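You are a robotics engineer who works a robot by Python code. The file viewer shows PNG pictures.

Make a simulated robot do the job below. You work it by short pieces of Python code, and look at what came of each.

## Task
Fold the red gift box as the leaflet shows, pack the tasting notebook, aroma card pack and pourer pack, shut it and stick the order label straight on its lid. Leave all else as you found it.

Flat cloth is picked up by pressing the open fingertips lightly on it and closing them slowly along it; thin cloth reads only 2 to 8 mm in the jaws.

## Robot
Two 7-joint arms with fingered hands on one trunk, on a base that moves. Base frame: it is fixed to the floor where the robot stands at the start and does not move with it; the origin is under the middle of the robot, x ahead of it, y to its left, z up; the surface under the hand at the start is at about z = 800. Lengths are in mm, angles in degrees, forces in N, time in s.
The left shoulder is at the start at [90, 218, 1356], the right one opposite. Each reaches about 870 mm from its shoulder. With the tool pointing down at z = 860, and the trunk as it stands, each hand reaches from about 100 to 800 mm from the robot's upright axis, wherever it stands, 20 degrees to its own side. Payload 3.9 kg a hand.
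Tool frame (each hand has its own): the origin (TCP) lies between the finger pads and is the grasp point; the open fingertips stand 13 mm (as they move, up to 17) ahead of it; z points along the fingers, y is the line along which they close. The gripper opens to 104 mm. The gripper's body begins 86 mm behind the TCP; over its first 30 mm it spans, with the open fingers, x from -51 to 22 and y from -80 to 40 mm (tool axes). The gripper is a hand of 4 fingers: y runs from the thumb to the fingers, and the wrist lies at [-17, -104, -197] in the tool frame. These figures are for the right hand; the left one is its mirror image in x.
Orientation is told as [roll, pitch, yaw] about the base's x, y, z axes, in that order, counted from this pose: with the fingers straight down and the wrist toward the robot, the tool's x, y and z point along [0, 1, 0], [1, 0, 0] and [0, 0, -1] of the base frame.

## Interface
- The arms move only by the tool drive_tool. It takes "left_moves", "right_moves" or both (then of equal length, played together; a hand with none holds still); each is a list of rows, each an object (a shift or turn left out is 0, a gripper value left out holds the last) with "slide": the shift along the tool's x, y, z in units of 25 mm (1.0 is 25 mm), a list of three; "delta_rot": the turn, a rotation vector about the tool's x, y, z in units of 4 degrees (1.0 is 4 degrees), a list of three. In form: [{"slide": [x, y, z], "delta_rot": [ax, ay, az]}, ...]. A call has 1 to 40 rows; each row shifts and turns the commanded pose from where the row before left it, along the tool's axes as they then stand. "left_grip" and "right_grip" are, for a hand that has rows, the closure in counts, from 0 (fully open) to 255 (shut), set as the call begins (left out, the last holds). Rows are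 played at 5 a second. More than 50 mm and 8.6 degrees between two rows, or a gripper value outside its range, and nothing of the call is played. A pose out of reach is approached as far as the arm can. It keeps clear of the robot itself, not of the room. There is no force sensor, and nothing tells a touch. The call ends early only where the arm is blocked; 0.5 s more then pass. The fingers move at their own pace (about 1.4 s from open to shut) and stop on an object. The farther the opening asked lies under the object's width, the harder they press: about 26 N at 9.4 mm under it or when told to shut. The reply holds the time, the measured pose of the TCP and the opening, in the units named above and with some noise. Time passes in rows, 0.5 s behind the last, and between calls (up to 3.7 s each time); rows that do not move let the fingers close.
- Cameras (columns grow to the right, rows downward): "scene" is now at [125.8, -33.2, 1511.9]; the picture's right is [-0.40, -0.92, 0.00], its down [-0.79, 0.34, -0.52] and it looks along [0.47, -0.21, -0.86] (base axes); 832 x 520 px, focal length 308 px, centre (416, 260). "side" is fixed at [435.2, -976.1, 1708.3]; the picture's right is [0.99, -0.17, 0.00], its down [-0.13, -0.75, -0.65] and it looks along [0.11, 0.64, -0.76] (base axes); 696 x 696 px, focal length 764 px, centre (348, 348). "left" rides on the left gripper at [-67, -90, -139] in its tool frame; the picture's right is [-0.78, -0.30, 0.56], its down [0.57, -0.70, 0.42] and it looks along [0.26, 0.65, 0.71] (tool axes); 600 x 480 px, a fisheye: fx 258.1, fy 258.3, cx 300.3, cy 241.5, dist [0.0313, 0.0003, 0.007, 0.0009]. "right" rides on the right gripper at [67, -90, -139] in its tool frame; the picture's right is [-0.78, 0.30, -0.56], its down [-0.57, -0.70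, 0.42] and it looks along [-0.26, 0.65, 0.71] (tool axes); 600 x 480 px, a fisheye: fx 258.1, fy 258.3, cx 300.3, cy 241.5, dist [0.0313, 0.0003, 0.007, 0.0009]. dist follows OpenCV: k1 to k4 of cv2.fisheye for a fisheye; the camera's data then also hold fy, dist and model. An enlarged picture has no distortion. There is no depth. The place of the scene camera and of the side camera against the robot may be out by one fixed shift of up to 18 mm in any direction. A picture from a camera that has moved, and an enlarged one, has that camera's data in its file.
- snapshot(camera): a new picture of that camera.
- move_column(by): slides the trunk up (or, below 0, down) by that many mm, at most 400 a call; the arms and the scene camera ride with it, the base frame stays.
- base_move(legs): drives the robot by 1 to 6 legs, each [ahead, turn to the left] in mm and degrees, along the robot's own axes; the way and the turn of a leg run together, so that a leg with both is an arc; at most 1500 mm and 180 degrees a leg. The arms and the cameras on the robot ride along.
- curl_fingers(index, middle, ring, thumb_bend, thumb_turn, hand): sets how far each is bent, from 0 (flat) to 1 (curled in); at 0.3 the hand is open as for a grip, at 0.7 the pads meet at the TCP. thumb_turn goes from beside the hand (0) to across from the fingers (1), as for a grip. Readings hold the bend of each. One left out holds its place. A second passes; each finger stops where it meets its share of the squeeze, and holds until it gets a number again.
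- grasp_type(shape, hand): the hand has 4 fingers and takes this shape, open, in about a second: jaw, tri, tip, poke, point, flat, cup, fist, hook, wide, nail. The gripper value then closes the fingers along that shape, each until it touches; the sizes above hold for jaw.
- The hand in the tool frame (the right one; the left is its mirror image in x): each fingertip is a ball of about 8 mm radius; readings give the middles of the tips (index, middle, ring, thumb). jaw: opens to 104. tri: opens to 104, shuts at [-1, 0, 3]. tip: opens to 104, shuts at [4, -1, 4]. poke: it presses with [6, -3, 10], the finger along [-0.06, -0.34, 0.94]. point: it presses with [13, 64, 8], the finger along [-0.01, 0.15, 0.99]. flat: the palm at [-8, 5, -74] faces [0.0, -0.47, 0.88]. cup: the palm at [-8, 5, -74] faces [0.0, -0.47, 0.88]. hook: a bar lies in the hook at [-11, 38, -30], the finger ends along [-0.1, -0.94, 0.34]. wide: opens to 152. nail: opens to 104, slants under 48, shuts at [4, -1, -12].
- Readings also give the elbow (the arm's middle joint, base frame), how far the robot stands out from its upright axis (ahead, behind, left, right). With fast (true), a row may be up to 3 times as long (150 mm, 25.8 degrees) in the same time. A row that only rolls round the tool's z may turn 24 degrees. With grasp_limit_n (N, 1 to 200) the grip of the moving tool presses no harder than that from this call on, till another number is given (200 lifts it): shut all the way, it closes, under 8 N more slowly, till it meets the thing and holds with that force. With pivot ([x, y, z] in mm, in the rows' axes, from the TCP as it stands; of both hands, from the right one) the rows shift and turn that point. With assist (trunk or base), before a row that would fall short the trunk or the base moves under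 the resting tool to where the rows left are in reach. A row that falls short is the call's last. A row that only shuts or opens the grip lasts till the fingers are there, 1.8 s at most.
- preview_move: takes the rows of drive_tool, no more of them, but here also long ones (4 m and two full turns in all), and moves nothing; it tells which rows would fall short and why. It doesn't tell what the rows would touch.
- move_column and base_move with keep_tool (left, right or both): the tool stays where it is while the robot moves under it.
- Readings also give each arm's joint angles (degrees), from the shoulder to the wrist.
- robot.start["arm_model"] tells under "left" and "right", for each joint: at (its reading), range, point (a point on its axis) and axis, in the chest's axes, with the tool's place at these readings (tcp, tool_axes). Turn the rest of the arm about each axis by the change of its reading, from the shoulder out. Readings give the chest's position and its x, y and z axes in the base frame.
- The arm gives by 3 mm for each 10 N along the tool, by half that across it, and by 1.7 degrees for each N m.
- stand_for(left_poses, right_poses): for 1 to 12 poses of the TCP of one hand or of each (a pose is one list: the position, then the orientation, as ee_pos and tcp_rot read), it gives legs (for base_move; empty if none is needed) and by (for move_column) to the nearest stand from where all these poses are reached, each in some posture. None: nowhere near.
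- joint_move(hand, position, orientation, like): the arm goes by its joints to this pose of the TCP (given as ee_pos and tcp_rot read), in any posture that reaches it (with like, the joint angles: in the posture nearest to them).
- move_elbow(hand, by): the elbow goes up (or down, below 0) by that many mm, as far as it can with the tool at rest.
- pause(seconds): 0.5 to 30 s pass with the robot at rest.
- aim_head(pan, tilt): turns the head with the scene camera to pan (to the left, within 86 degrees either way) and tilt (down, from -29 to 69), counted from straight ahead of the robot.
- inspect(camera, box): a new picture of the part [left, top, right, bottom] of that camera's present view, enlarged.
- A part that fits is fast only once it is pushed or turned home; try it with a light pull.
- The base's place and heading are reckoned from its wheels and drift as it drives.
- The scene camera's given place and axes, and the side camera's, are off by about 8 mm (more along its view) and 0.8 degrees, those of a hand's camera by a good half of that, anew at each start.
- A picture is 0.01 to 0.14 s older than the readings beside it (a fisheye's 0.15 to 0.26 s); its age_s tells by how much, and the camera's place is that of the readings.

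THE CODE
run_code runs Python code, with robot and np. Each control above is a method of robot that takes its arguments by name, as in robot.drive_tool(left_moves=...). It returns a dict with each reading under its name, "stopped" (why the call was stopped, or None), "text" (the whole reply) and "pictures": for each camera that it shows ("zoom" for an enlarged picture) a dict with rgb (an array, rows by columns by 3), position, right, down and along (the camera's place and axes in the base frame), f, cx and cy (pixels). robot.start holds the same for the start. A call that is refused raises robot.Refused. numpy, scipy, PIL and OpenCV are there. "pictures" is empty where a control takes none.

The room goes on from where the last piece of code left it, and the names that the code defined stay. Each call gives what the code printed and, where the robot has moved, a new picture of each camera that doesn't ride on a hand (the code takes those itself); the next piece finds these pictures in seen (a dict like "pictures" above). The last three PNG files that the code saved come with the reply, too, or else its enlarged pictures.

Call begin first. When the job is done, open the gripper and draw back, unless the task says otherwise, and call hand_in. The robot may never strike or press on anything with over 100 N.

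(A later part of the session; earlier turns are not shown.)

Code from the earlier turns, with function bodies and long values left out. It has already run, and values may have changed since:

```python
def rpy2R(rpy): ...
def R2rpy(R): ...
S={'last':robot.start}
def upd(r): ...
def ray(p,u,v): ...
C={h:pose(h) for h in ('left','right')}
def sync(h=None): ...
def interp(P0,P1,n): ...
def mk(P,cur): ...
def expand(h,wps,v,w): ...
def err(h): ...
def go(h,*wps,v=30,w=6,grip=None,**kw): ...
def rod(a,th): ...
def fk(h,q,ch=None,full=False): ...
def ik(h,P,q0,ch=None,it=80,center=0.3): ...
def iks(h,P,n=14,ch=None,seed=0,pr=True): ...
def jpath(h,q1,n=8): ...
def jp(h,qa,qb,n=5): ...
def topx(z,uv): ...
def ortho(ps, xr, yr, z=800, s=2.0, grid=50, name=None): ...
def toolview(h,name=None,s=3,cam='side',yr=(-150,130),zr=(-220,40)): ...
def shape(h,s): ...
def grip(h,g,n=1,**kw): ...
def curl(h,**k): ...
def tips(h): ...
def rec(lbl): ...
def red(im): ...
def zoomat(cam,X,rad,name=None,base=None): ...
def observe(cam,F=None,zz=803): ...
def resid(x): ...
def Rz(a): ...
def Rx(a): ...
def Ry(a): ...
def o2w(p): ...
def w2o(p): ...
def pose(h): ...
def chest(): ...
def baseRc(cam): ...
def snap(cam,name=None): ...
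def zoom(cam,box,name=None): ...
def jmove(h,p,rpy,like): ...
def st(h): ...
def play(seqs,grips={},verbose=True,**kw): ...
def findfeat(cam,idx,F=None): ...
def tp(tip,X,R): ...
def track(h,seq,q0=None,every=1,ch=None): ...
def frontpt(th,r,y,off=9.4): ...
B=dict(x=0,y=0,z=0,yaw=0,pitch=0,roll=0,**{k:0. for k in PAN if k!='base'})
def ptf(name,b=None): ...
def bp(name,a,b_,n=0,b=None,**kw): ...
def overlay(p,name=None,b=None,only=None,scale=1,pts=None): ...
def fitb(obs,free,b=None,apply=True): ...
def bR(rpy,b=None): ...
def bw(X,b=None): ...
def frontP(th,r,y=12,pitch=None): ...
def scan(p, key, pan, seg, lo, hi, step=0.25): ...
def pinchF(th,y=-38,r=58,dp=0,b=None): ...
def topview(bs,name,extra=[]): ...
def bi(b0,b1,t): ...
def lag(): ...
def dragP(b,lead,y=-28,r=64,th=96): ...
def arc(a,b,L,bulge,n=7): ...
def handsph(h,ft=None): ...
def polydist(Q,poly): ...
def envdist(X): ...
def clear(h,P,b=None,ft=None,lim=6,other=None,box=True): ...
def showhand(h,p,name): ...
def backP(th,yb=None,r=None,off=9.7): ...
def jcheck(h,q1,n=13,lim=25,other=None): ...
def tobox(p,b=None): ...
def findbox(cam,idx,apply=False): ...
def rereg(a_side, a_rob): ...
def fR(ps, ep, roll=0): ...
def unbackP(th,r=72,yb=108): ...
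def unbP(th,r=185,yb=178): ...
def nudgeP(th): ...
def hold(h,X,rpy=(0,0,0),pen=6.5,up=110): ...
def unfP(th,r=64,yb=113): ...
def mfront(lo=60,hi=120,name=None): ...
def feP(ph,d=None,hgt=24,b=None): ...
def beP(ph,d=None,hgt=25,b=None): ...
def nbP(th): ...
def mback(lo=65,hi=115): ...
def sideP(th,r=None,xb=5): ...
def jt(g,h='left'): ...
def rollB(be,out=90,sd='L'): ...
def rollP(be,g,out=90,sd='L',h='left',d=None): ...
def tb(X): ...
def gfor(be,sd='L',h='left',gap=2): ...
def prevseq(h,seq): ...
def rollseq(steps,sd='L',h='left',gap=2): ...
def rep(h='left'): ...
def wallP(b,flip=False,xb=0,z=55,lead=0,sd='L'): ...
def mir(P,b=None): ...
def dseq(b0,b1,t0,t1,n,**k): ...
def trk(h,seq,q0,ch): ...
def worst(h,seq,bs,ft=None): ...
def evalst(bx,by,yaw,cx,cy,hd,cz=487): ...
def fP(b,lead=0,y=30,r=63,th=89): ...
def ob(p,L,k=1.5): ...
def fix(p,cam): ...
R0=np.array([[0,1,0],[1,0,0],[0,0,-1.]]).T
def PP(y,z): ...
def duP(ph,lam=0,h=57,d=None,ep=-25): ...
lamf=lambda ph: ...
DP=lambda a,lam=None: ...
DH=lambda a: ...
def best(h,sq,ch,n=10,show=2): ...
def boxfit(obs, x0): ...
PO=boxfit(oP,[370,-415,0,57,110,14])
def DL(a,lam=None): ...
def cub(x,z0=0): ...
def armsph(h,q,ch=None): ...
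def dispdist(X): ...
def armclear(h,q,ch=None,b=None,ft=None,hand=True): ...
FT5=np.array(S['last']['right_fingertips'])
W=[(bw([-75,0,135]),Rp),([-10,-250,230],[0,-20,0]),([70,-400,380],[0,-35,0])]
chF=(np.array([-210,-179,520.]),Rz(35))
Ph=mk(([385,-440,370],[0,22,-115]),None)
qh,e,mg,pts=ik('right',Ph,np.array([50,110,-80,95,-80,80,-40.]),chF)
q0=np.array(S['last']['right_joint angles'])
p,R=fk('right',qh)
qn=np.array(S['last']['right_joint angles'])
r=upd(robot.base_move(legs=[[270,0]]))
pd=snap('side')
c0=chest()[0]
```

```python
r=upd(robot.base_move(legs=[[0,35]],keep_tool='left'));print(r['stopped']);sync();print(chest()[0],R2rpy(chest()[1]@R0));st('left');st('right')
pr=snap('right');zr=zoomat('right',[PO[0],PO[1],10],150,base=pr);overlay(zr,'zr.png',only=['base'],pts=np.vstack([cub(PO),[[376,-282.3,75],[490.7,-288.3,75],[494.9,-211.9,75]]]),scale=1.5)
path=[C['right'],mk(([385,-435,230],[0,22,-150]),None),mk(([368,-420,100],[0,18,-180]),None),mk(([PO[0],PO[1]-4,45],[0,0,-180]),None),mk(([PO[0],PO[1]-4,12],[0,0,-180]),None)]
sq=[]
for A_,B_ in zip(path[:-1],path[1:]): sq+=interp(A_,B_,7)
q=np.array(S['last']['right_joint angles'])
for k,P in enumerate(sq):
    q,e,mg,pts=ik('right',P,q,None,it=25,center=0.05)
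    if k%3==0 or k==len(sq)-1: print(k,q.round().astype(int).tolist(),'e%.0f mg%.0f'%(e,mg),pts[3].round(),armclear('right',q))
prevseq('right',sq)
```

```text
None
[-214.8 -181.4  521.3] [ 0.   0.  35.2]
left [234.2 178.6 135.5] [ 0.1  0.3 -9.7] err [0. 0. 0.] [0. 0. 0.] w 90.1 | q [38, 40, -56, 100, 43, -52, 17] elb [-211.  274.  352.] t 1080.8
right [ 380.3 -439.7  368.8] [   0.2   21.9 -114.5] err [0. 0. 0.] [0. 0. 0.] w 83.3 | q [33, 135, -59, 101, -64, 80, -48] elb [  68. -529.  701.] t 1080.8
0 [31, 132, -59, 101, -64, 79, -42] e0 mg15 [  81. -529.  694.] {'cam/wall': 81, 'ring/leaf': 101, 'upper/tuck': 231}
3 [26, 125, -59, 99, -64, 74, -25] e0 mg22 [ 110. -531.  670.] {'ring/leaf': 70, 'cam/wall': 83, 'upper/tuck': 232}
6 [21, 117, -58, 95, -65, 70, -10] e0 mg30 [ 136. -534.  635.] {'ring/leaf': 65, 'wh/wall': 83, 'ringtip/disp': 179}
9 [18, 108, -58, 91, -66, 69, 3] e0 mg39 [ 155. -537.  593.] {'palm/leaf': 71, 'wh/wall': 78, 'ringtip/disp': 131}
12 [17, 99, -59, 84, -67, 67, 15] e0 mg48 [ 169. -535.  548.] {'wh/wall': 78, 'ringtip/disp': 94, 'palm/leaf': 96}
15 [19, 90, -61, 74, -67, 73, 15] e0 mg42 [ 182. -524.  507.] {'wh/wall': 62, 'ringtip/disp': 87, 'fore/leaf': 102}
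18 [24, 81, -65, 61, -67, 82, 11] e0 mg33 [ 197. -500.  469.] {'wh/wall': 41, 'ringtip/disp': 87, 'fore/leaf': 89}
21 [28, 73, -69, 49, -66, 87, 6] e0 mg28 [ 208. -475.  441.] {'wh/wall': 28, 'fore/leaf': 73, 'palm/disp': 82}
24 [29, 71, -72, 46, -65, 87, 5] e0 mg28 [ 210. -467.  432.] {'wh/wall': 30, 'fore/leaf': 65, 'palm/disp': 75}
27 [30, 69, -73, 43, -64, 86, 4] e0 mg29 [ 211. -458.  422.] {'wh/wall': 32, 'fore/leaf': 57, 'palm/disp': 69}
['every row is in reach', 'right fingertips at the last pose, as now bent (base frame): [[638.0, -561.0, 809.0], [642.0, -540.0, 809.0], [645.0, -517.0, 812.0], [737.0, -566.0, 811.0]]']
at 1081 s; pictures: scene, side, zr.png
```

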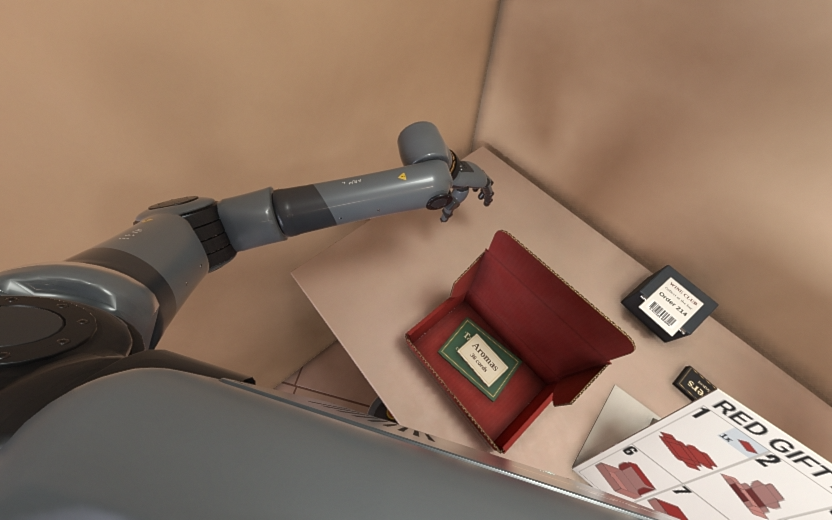

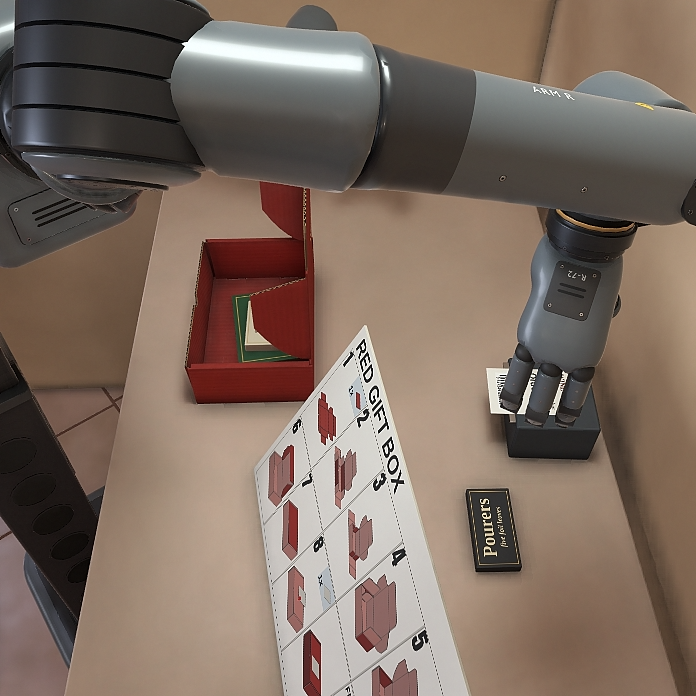

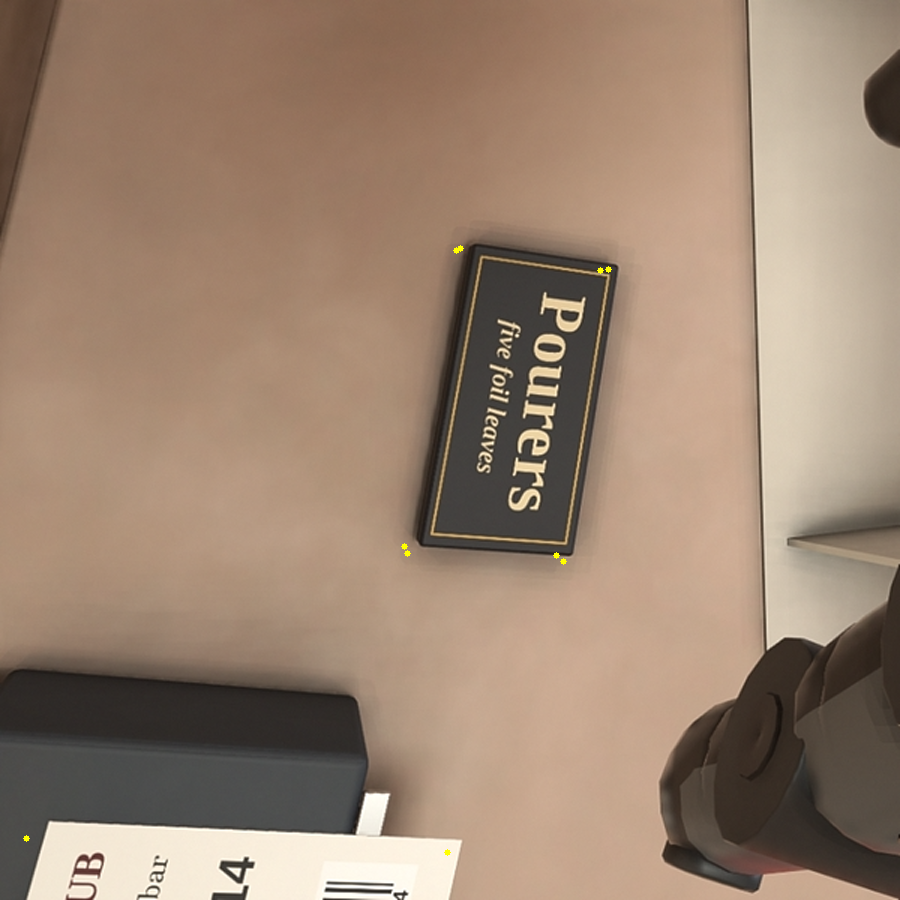

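```python
rereg((np.array([0.,0]),0),(np.array([-4.0,-2.5]),0))
def chk(h,**k):
    c=armclear(h,S['last'][h+'_joint angles'],**k);print('   clear',c);return min(c.values())
for P in path[1:3]:
    go('right',P,v=20,w=5);assert chk('right')>35
go('right',([PO[0],PO[1]-4,60],[0,5,-180]),v=10,w=3);chk('right')
pr=snap('right');zr=zoomat('right',[PO[0],PO[1],10],80,base=pr);overlay(zr,'zr.png',only=['base'],pts=np.vstack([cub(PO),tips('right')]))
z2=zoomat('side',[PO[0]+40,PO[1],100],200);overlay(z2,'z2.png',only=['base'],pts=tips('right'),scale=1.4)
```

```text
corrected [-4.  -2.5  0. ] 0
right [ 382.  -435.7  229.6] [   0.    21.8 -150.2] err [-3.  -0.7 -0.4] [-0.1  0.2 -0.2] w 83.3 | q [24, 118, -62, 96, -65, 70, -10] elb [ 138. -531.  639.] t 1083.0
   clear {'ring/leaf': 62, 'wh/wall': 85, 'ringtip/disp': 180}
right [ 367.3 -420.1  100.6] [  0.   18.  179.7] err [-0.7 -0.1  0.6] [ 0.   0.  -0.3] w 83.3 | q [20, 97, -64, 83, -65, 65, 17] elb [ 176. -527.  542.] t 1084.9
   clear {'wh/wall': 79, 'ringtip/disp': 87, 'palm/leaf': 102}
right [ 367.8 -420.7   59.3] [  0.1   4.9 179.8] err [-1.3 -1.2 -0.7] [-0.1  0.1 -0.2] w 83.3 | q [25, 82, -67, 62, -65, 81, 11] elb [ 200. -499.  472.] t 1086.5
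   clear {'wh/wall': 42, 'ringtip/disp': 87, 'fore/leaf': 91}
at 1086 s; pictures: scene, side, zr.png, z2.png
```

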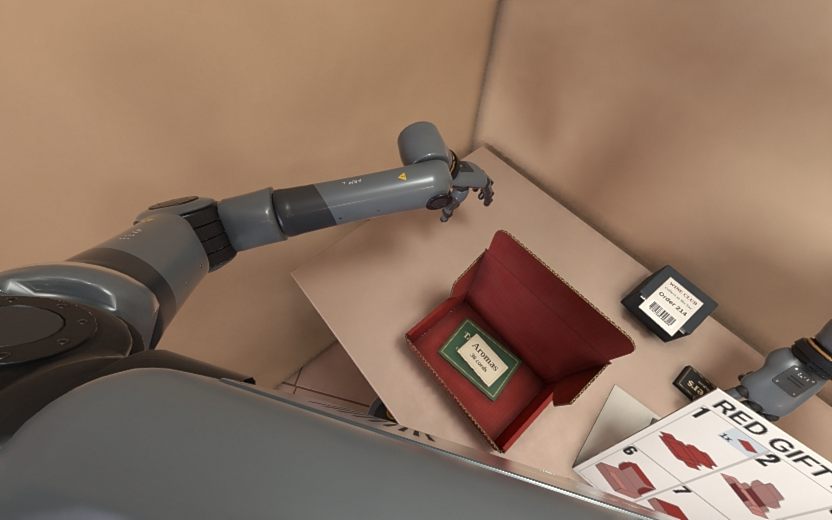

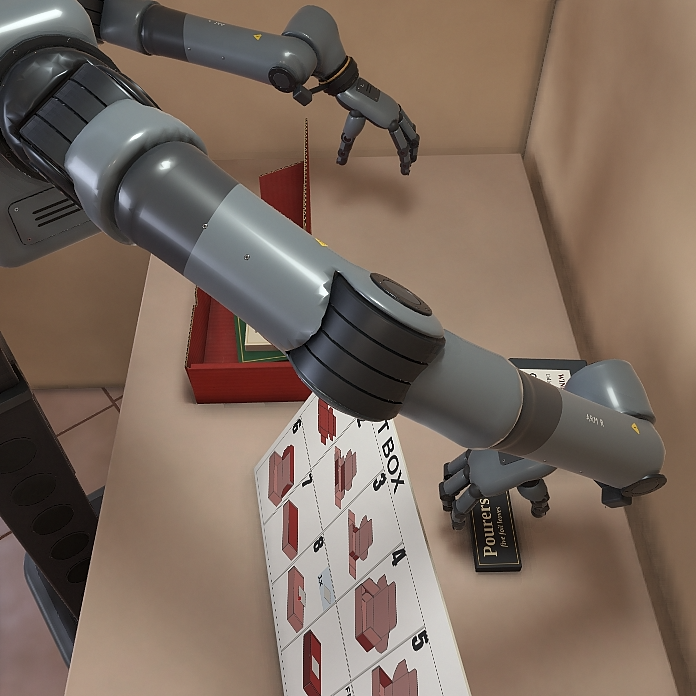

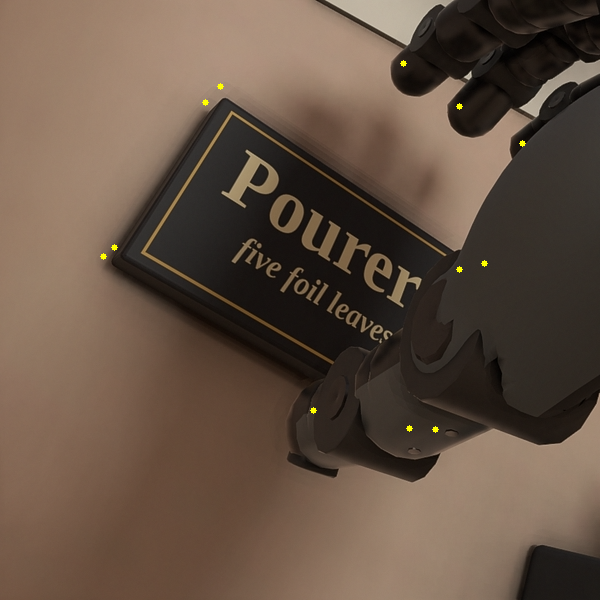

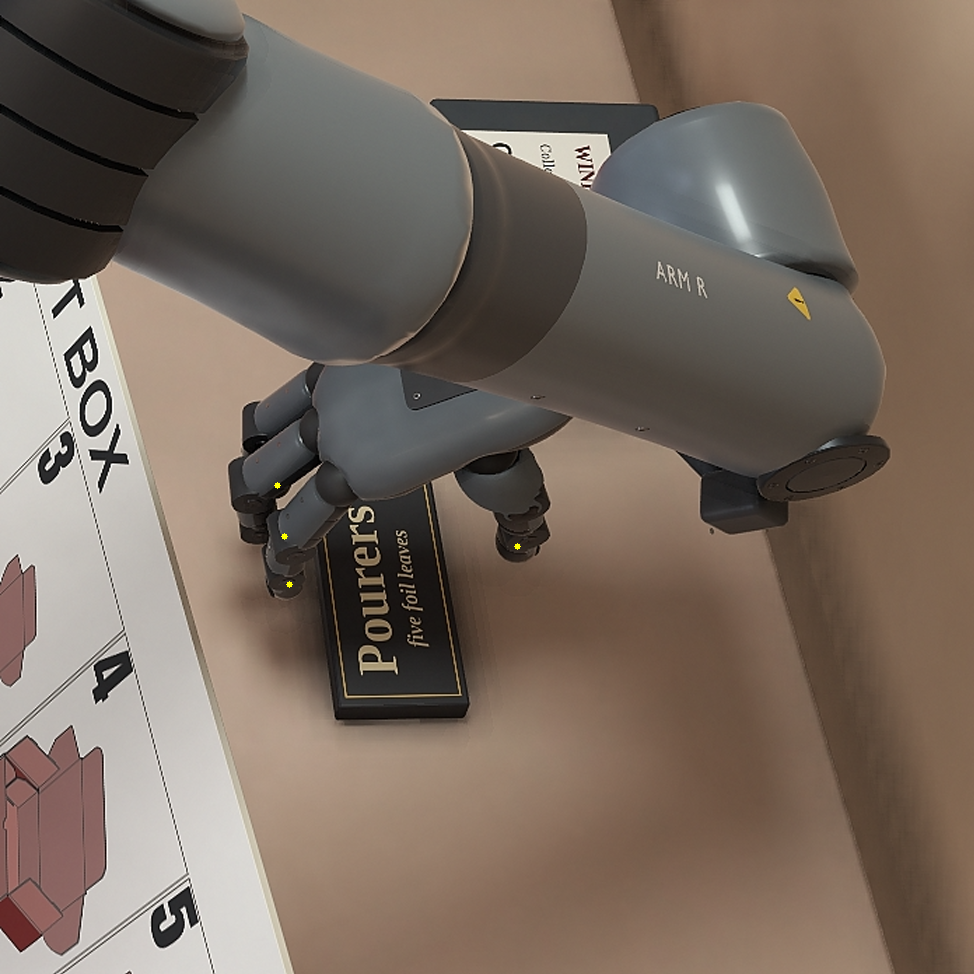

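```python
Rg=rpy2R([0,0,-180]);pg=np.array([PO[0]+1,PO[1]-3,0])
go('right',(pg+[0,0,24],Rg),v=8,w=3);assert chk('right')>18
for z in (15,12.5,11,9.5):
    go('right',(pg+[0,0,z],Rg),v=4,verbose=False);print(z,pose('right')[0],tips('right')[:,2].round(1))
    if tips('right')[:,2].min()<8.6: break
chk('right')
grip('right',155,n=3,grasp_limit_n=16);print(S['last']['right_gripper_width'],tips('right').round(1).tolist(),err('right'))
P=C['right'];go('right',(P[0]+[0,0,25],P[1]),v=5)
upd(robot.pause(seconds=1.0));print(S['last']['right_gripper_width'],S['last']['right_fingertips'])
pr=snap('right');zr=zoomat('right',[PO[0],PO[1],30],80,'zr.png',base=pr)
z2=zoomat('side',[PO[0],PO[1],25],90,'z2.png')
```

```text
right [ 369.2 -419.8   22.9] [  0.   -0.1 179.8] err [-1.  -1.3 -1.1] [ 0.   0.1 -0.2] w 83.3 | q [28, 71, -70, 46, -66, 87, 5] elb [ 211. -464.  425.] t 1088.1
   clear {'wh/wall': 30, 'fore/leaf': 63, 'palm/disp': 74}
15 [ 369.4 -418.9   13.5] [ 9.8  9.7 12.9 10.8]
12.5 [ 368.8 -420.2   11.8] [ 8.1  8.  11.1  9.1]
   clear {'wh/wall': 31, 'fore/leaf': 55, 'palm/disp': 70}
48.2 [[338.2, -429.5, 7.9], [337.7, -409.1, 8.3], [337.7, -387.6, 11.6], [404.5, -419.9, 9.6]] (array([-1.4, -1.5, -0.6]), array([ 0. ,  0.1, -0.2]))
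right [ 368.5 -420.1   37.6] [  0.    0.  179.8] err [-1.6 -1.6  0.1] [ 0.  -0.  -0.2] w 47.7 | q [28, 74, -69, 50, -66, 87, 7] elb [ 210. -476.  439.] t 1092.6
47.7 [[9.7, 30.5, 4.1], [-10.7, 31.1, 3.7], [-32.2, 31.1, 0.4], [-0.2, -35.8, 2.2]]
at 1094 s; pictures: scene, side, zr.png, z2.png
```

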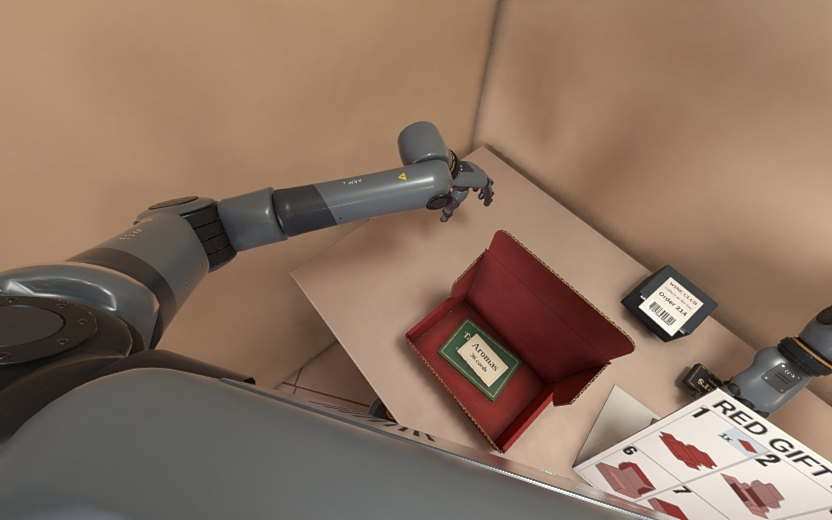

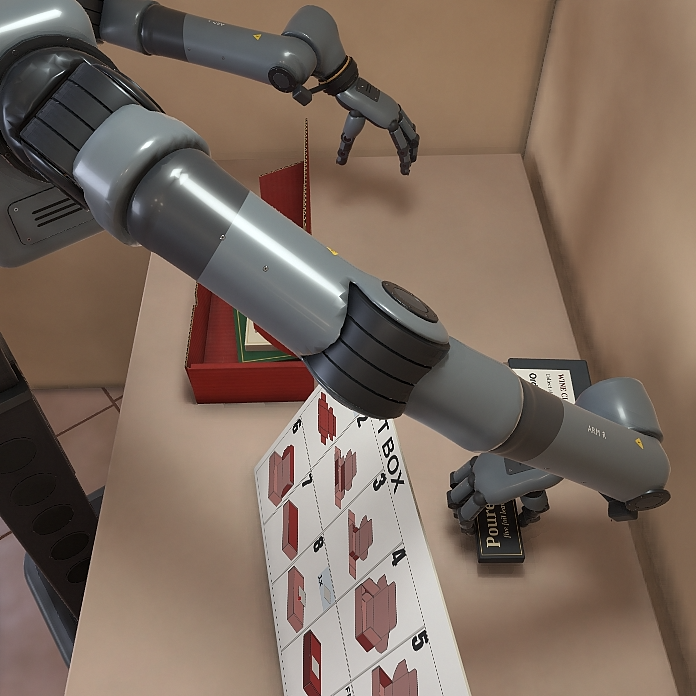

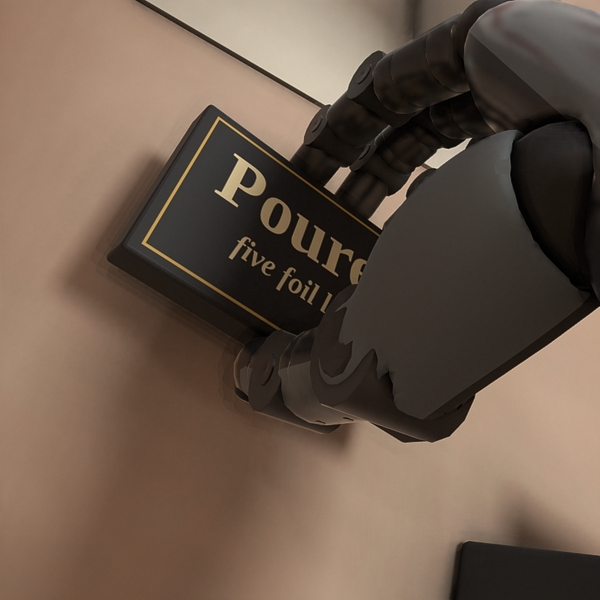

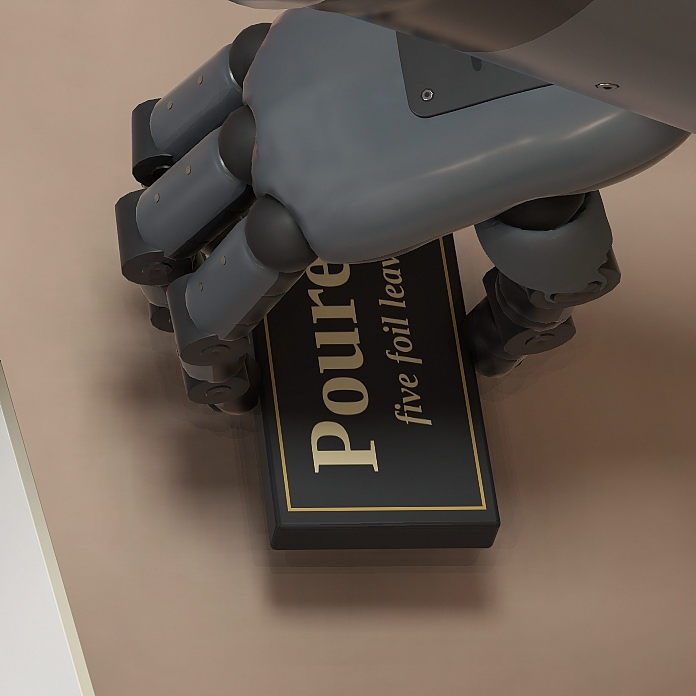

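```python
go('right',([PO[0],PO[1]-4,60],[0,5,-180]),path[2],v=12,w=3);assert chk('right')>35
go('right',path[1],Ph,v=18,w=5);assert chk('right')>35
qn=np.array(S['last']['right_joint angles']);c0=chest()[0]
print([min(armclear('right',qn,(c0,Rz(hd))).values()) for hd in (30,24,18,12,6,0)],S['last']['right_gripper_width'])
r=upd(robot.base_move(legs=[[0,-35]],keep_tool='left'));print(r['stopped']);sync();st('left');print(chk('left'))
r=upd(robot.base_move(legs=[[-270,0]]));print(r['stopped']);sync();print(chest()[0],R2rpy(chest()[1]@R0));st('left');st('right')
Pq=mk(([-20,-260,200],[0,-10,0]),None)
q1,e,mg,pts=ik('right',Pq,np.array([36,54,-72,132,-8,-82,89.]),center=0.1);print(q1,e,mg)
q0=np.array(S['last']['right_joint angles'])
for t in np.linspace(0,1,11):
    q=q0+(q1-q0)*t;print('%.1f'%t,fk('right',q)[0].round(),armclear('right',q))
```

```text
right [ 365.2 -419.2  100.2] [  0.1  18.  179.8] err [-2.8  0.8  0.2] [-0.1  0.  -0.2] w 47.5 | q [19, 97, -64, 83, -65, 65, 18] elb [ 178. -531.  538.] t 1095.5
   clear {'wh/wall': 81, 'ringtip/disp': 82, 'palm/leaf': 102}
right [ 382.3 -439.9  370.9] [  -0.1   22.  -115.3] err [-2.7  0.1  0.9] [ 0.   0.1 -0.3] w 47.2 | q [32, 135, -58, 101, -63, 80, -48] elb [  73. -526.  704.] t 1099.2
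   clear {'cam/wall': 78, 'ring/leaf': 128, 'upper/tuck': 228}
[104, 86, 80, 96, 124, 163] 47.2
None
left [236.4 185.2 136.6] [-0.2  0.2 -9.1] err [0. 0. 0.] [0. 0. 0.] w 90.1 | q [-18, 82, -20, 124, 33, -33, 45] elb [-167.  331.  467.] t 1105.0
   clear {'elbow/wall': 27, 'cam/lid': 68, 'cam/tuck': 68}
27
None
[-486.  -181.7  522.6] [0.  0.  0.5]
left [-38.5 182.2 135.3] [-0.2  0.2 -9.1] err [0. 0. 0.] [0. 0. 0.] w 90.1 | q [-18, 82, -20, 124, 33, -33, 45] elb [-440.  329.  469.] t 1107.5
right [-146.  -732.7  371.9] [   0.1   21.9 -149.7] err [0. 0. 0.] [0. 0. 0.] w 47.1 | q [32, 135, -58, 101, -63, 80, -48] elb [-445. -627.  705.] t 1107.5
[ 19.7  46.3 -60.5 131.3  -6.8 -82.8  76.2] 8.038873388460929e-14 12.705554043560312
0.0 [-145. -735.  373.] {'thtip/leaf': 390, 'upper/duR': 535, 'upper/front': 546}
0.1 [ -70. -674.  318.] {'thtip/leaf': 297, 'thtip/duR': 486, 'ringtip/outR': 494}
0.2 [ -10. -603.  285.] {'thtip/leaf': 225, 'ringtip/duR': 386, 'ringtip/outR': 402}
0.3 [  35. -535.  268.] {'idxtip/leaf': 170, 'ring/duR': 298, 'ringtip/lid': 316}
0.4 [  65. -476.  261.] {'idxtip/leaf': 128, 'ring/duR': 224, 'ring/lid': 239}
0.5 [  82. -428.  256.] {'idxtip/leaf': 101, 'ring/duR': 173, 'ring/lid': 182}
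0.6 [  86. -389.  249.] {'idxtip/leaf': 86, 'mid/duR': 138, 'mid/lid': 147}
0.7 [  77. -356.  237.] {'idxtip/leaf': 80, 'idx/duR': 109, 'mid/lid': 122}
0.8 [  56. -324.  223.] {'midtip/leaf': 83, 'idx/duR': 86, 'idx/lid': 105}
0.9 [  23. -292.  209.] {'idx/duR': 68, 'midtip/leaf': 100, 'idx/lid': 104}
1.0 [ -20. -260.  200.] {'idx/duR': 64, 'thtip/outR': 114, 'thtip/front': 116}
at 1108 s; pictures: scene, side
```

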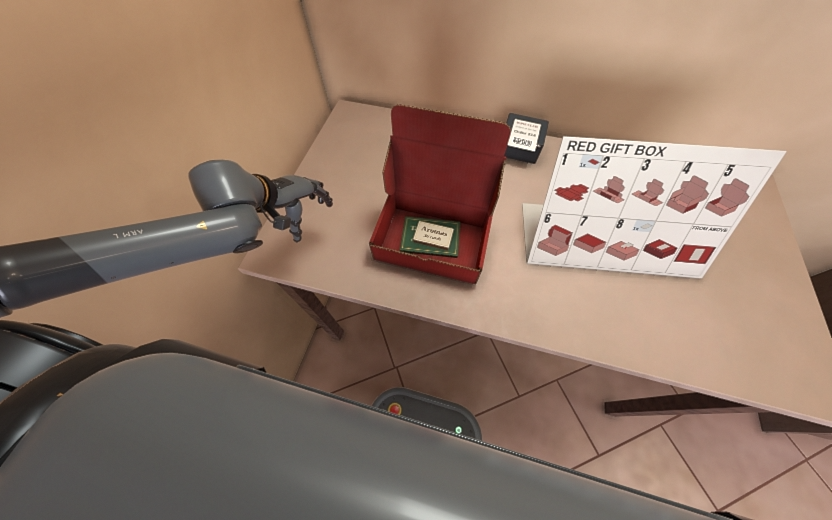

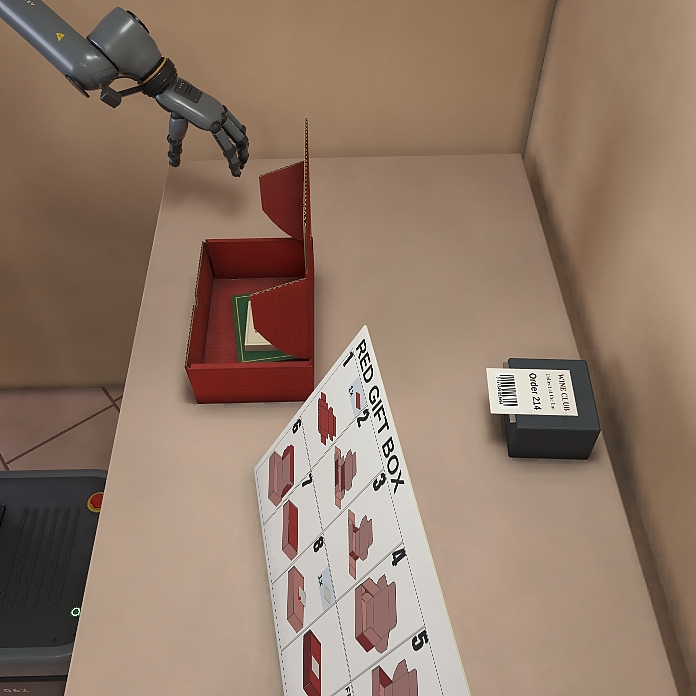

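```python
lf1=zoom('scene',[575,222,725,275],'lf1.png')
jmove('right',Pq[0],Pq[1],q1);print(S['last']['right_gripper_width'])
z2=zoomat('side',bw([-20,0,120]),300);overlay(z2,'z2o.png',scale=1.5,pts=np.vstack([tips('left'),tips('right')]))
pr=snap('right');zr=zoomat('right',bw([10,0,30]),150,base=pr);overlay(zr,'zr.png',scale=1.5)
```

```text
Traceback (most recent call last):
  File "code194", line 3, in <module>
    jmove('right',Pq[0],Pq[1],q1);print(S['last']['right_gripper_width'])
    ~~~~~^^^^^^^^^^^^^^^^^^^^^^^^
  File "code26", line 41, in jmove
    r=upd(robot.joint_move(hand=h,position=w2o(P[0]).tolist(),orientation=R2rpy(TW['R']@P[1]).tolist(),like=[float(x) for x in like]))
          ~~~~~~~~~~~~~~~~^^^^^^^^^^^^^^^^^^^^^^^^^^^^^^^^^^^^^^^^^^^^^^^^^^^^^^^^^^^^^^^^^^^^^^^^^^^^^^^^^^^^^^^^^^^^^^^^^^^^^^^^^^^
Refused: it found no way there; nothing moved
at 1108 s; pictures: scene, side, lf1.png
```

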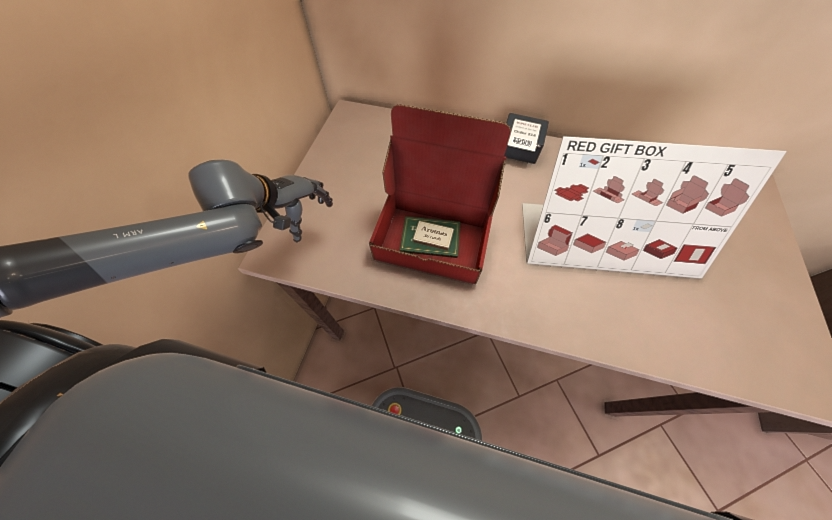

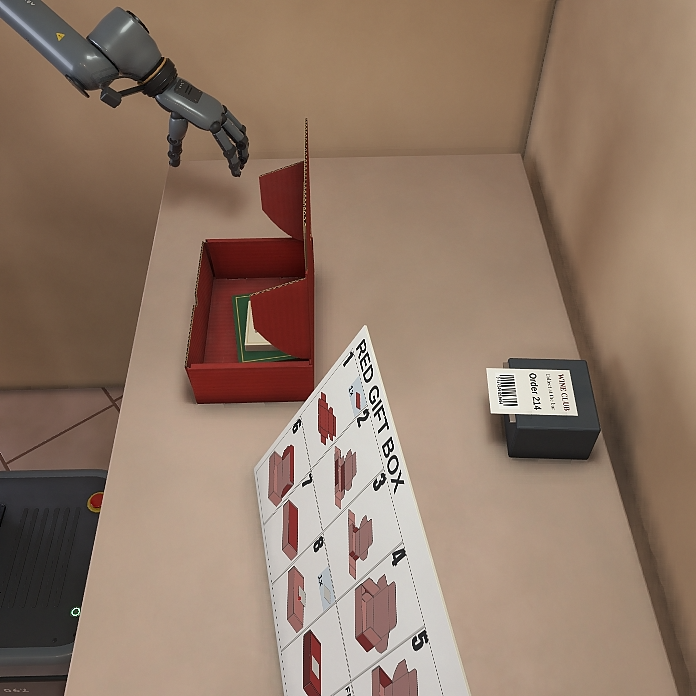

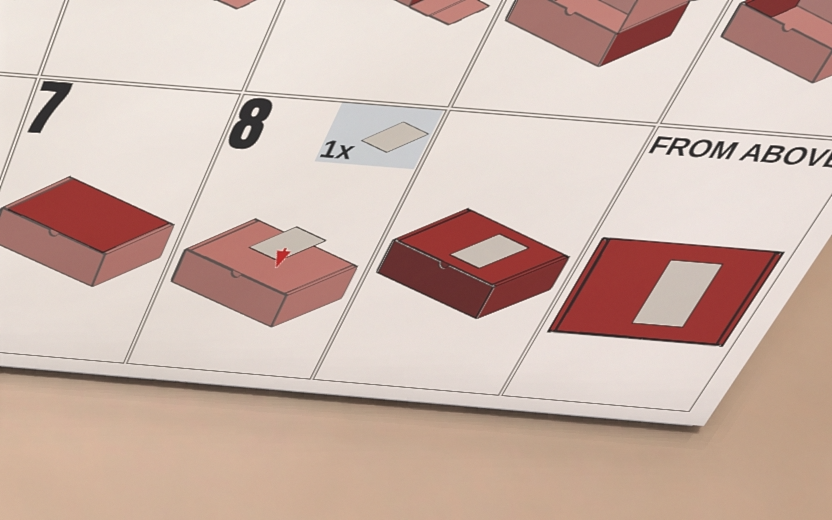

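```python
print(B)
rep('right'); rep('left')
print(S['last'].keys())
```

```text
{'x': 49.5, 'y': -73.5, 'z': 0.0, 'yaw': 0.3, 'pitch': 0.0, 'roll': 0.0, 'front': 87.27653002856218, 'back': 90, 'lid': -0.7, 'tuck': 0.0, 'feL': 90.0, 'beL': 90.0, 'outL': 90.0, 'spL': 90.0, 'inL': 90.0, 'duL': 91, 'feR': 90, 'beR': 90, 'outR': 90, 'spR': 90, 'inR': 90, 'duR': 89.5}
w 47.1 [-227.9 -661.7  357.2] [-169.5 -640.8  382.6] err [0. 0. 0.]
w 90.1 [-33.1 258.9 130.9] [-140.2  264.8  133.2] err [0. 0. 0.]
dict_keys(['stopped', 'text', 't', 'left_ee_pos', 'left_tcp_rot', 'left_gripper_width', 'left_shape', 'left_bend', 'left_fingertips', 'left_joint angles', 'left_elbow', 'right_ee_pos', 'right_tcp_rot', 'right_gripper_width', 'right_shape', 'right_bend', 'right_fingertips', 'right_joint angles', 'right_elbow', 'trunk travel left (down, up)', 'robot x, y, heading', 'stands out', 'chest position', 'chest axes', 'head pan, tilt', 'pictures'])
at 1108 s; pictures: none, as the robot has not moved
```

```python
q0=np.array(S['last']['right_joint angles']); print(q0)
print(pose('right'))
print(chest())
qt=np.array([36,54,-72,138,-8,-88,89.])
for s in np.linspace(0,1,9):
    q=q0+(qt-q0)*s
    P=fk('right',q)
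    try:
        print(round(s,2),np.round(P[0]),np.round(R2rpy(P[1])), np.round(q))
    except Exception as e: print(e,P)
print(jcheck('right',qt))
snap('right','r.png'); snap('side','s.png')
```

```text
[ 31.6 135.3 -58.  100.9 -63.1  79.5 -47.8]
(array([-146. , -732.7,  371.9]), array([[ 0.5, -0.8,  0.3],
       [-0.9, -0.5,  0.2],
       [ 0. , -0.4, -0.9]]))
(array([-486. , -181.7,  522.6]), array([[ 1., -0.,  0.],
       [ 0.,  1., -0.],
       [-0.,  0.,  1.]]))
0.0 [-145. -735.  373.] [   0.   22. -150.] [ 32. 135. -58. 101. -63.  80. -48.]
0.12 [ -53. -658.  315.] [  -3.   43. -163.] [ 32. 125. -60. 106. -56.  59. -31.]
0.25 [  17. -570.  289.] [-29.  55. 161.] [ 33. 115. -62. 110. -49.  38. -14.]
0.38 [  63. -489.  285.] [-61.  45. 116.] [ 33. 105. -63. 115. -42.  17.   4.]
0.5 [  85. -422.  288.] [-69.  22.  92.] [ 34.  95. -65. 119. -36.  -4.  21.]
0.62 [  87. -368.  287.] [-61.  -2.  75.] [ 34.  84. -67. 124. -29. -25.  38.]
0.75 [  70. -321.  281.] [-43. -20.  53.] [ 35.  74. -68. 129. -22. -46.  55.]
0.88 [  35. -280.  272.] [-19. -26.  25.] [ 35.  64. -70. 133. -15. -67.  72.]
1.0 [ -15. -246.  266.] [  0. -20.   0.] [ 36.  54. -72. 138.  -8. -88.  89.]
0.00 [-145. -735.  373.] wr [-134. -707.  594.] el [-448. -627.  705.] {}
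0.08 [ -81. -686.  330.] wr [-117. -683.  550.] el [-431. -647.  682.] {}
0.17 [ -27. -628.  303.] wr [-103. -652.  511.] el [-414. -662.  656.] {}
0.25 [  17. -570.  289.] wr [ -93. -617.  477.] el [-396. -674.  630.] {}
0.33 [  50. -514.  285.] wr [ -88. -578.  448.] el [-378. -682.  602.] {}
0.42 [  72. -465.  286.] wr [ -86. -537.  425.] el [-359. -686.  573.] {}
0.50 [  85. -422.  288.] wr [ -89. -494.  408.] el [-340. -686.  544.] {}
0.58 [  88. -385.  288.] wr [ -95. -451.  396.] el [-322. -682.  515.] {}
0.67 [  83. -352.  286.] wr [-106. -408.  390.] el [-305. -674.  486.] {}
0.75 [  70. -321.  281.] wr [-120. -368.  390.] el [-288. -661.  458.] {}
0.83 [  48. -293.  275.] wr [-137. -329.  394.] el [-273. -645.  432.] {}
0.92 [  20. -268.  269.] wr [-157. -295.  403.] el [-259. -626.  407.] {}
1.00 [ -15. -246.  266.] wr [-179. -264.  416.] el [-247. -603.  384.] {}
None
at 1108 s; pictures: r.png, s.png
```

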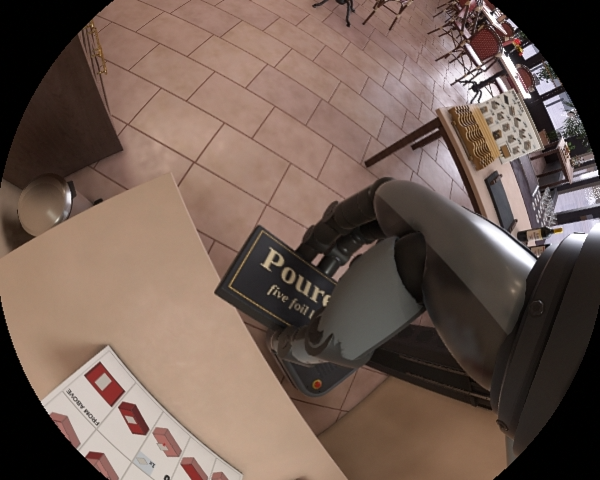

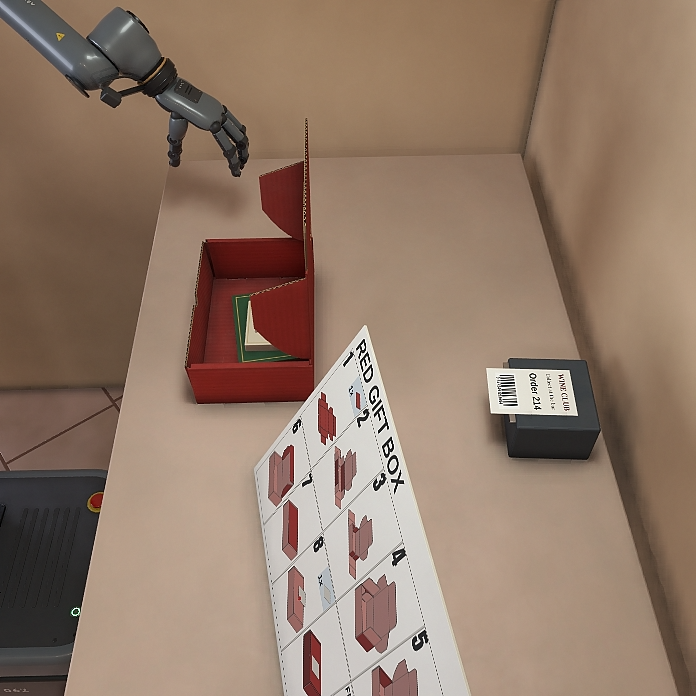

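```python
qm=q0+(qt-q0)*0.5
Pm=fk('right',qm)
try:
    r=jmove('right',Pm[0]+np.array([-15,0,10]),R2rpy(Pm[1]),qm)
    rep('right'); print(pose('right')[0],S['last']['right_joint angles'])
except Exception as e: print('ERR',e)
snap('right','r.png')
```

```text
right [  71.2 -422.3  297.9] [-68.4  21.8  92.6] [29.2, 97.5, -60.5, 123.0, -32.5, -4.8, 18.1] None t 1111.4
w 47.2 [  26.2 -317.   295.2] [  24.  -382.2  310.5] err [0. 0. 0.]
[  71.2 -422.3  297.9] [29.2, 97.5, -60.5, 123.0, -32.5, -4.8, 18.1]
at 1111 s; pictures: scene, side, r.png
```

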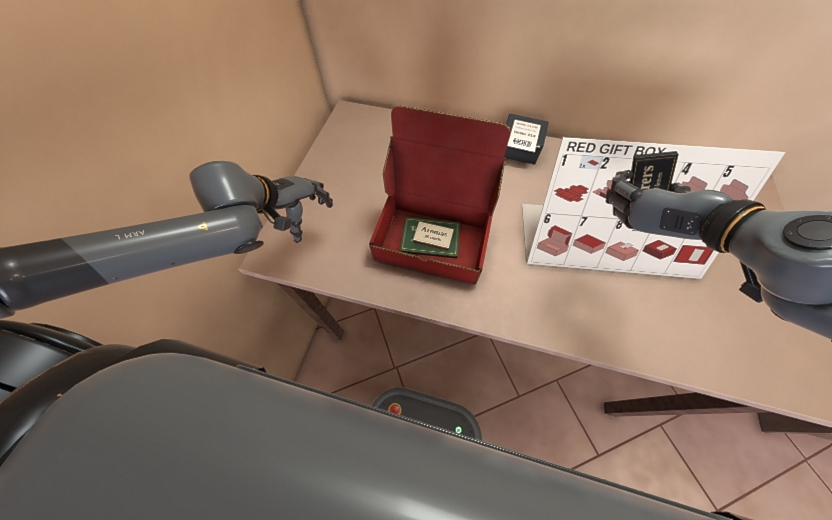

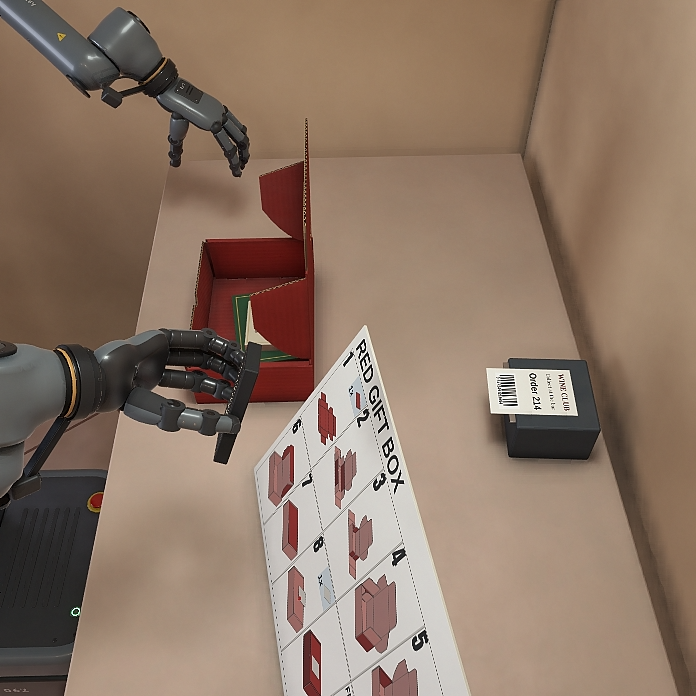

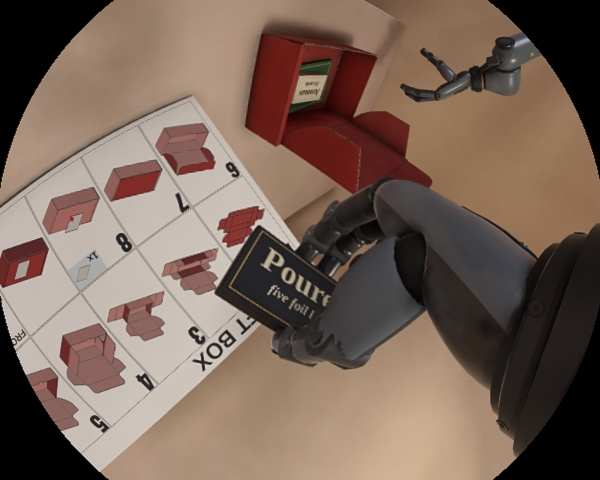

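```python
try:
    r=jmove('right',np.array([-25,-255,240.]),[0,-20,0],qt)
    rep('right'); print(pose('right')[0],S['last']['right_joint angles'])
except Exception as e: print('ERR',e)
p=snap('right','r.png'); overlay(p,'ro.png',scale=2)
```

```text
ERR it found no way there; nothing moved
at 1111 s; pictures: scene, side, r.png, ro.png
```

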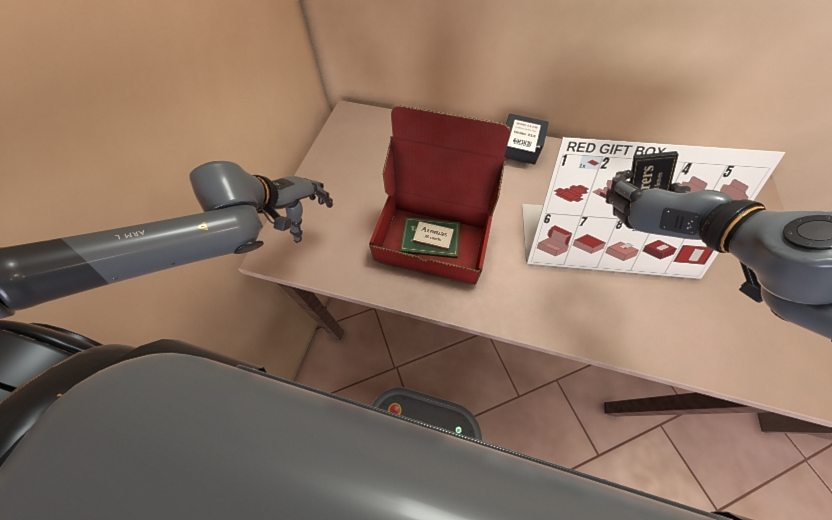

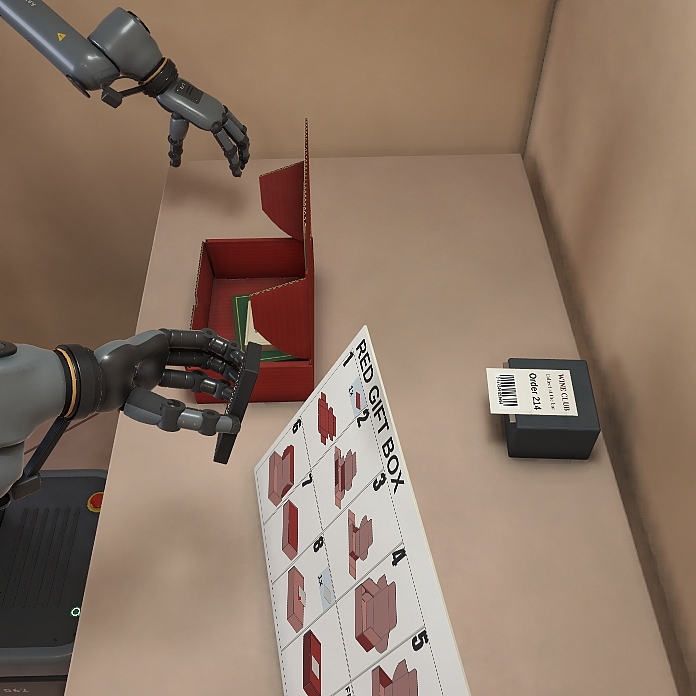

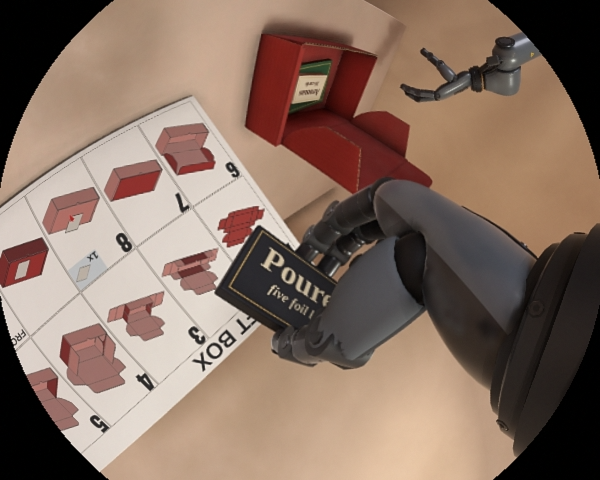

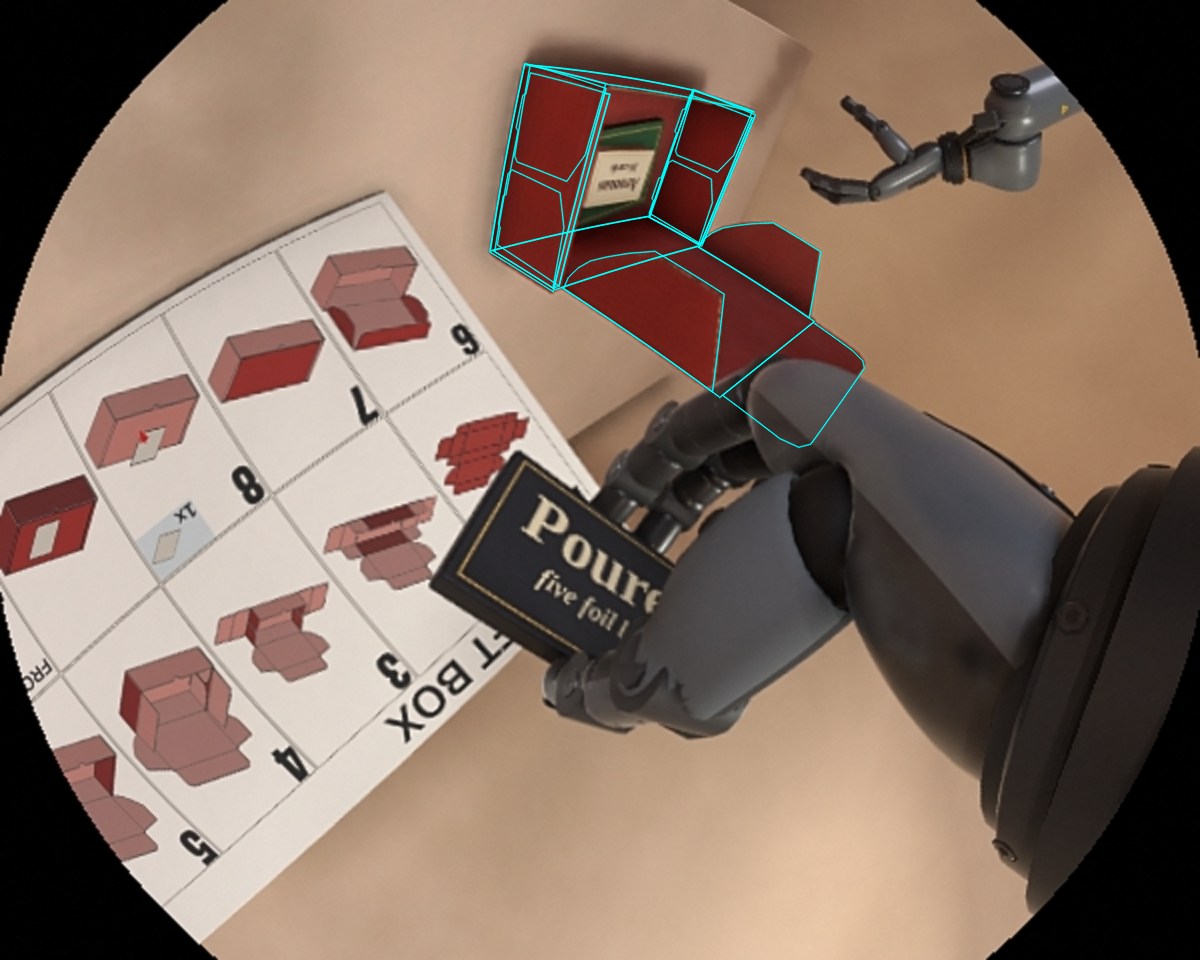

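```python
qa=np.array(S['last']['right_joint angles'])
Pend=(np.array([-45,-265,215.]),rpy2R([0,-5,0]))
qe=ik('right',Pend,qt)
print(qe)
qe=qe[0] if isinstance(qe,tuple) else qe
wps=[]
for s in np.linspace(0,1,6)[1:]:
    q=qa+(qe-qa)*s
    P=fk('right',q); wps.append((P[0],P[1]))
    print(round(s,2),np.round(P[0]),np.round(R2rpy(P[1])),clear('right',P), armclear('right',q))
wps[-1]=Pend
import inspect as _i
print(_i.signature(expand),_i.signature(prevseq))
```

```text
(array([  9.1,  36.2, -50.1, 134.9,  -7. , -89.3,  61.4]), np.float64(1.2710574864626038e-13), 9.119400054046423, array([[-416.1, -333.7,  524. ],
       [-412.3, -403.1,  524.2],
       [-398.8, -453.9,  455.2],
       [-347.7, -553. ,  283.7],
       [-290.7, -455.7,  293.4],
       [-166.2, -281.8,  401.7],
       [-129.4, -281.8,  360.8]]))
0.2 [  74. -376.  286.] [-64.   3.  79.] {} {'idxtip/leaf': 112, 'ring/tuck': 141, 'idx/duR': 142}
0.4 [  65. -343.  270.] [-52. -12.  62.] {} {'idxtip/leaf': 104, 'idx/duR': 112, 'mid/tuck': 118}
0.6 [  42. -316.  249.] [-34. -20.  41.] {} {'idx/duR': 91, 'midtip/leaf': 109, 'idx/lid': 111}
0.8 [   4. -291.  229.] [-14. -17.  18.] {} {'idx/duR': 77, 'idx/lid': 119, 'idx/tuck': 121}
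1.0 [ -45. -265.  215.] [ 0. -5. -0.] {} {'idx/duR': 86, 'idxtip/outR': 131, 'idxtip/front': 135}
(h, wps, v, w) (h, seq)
at 1111 s; pictures: none, as the robot has not moved
```

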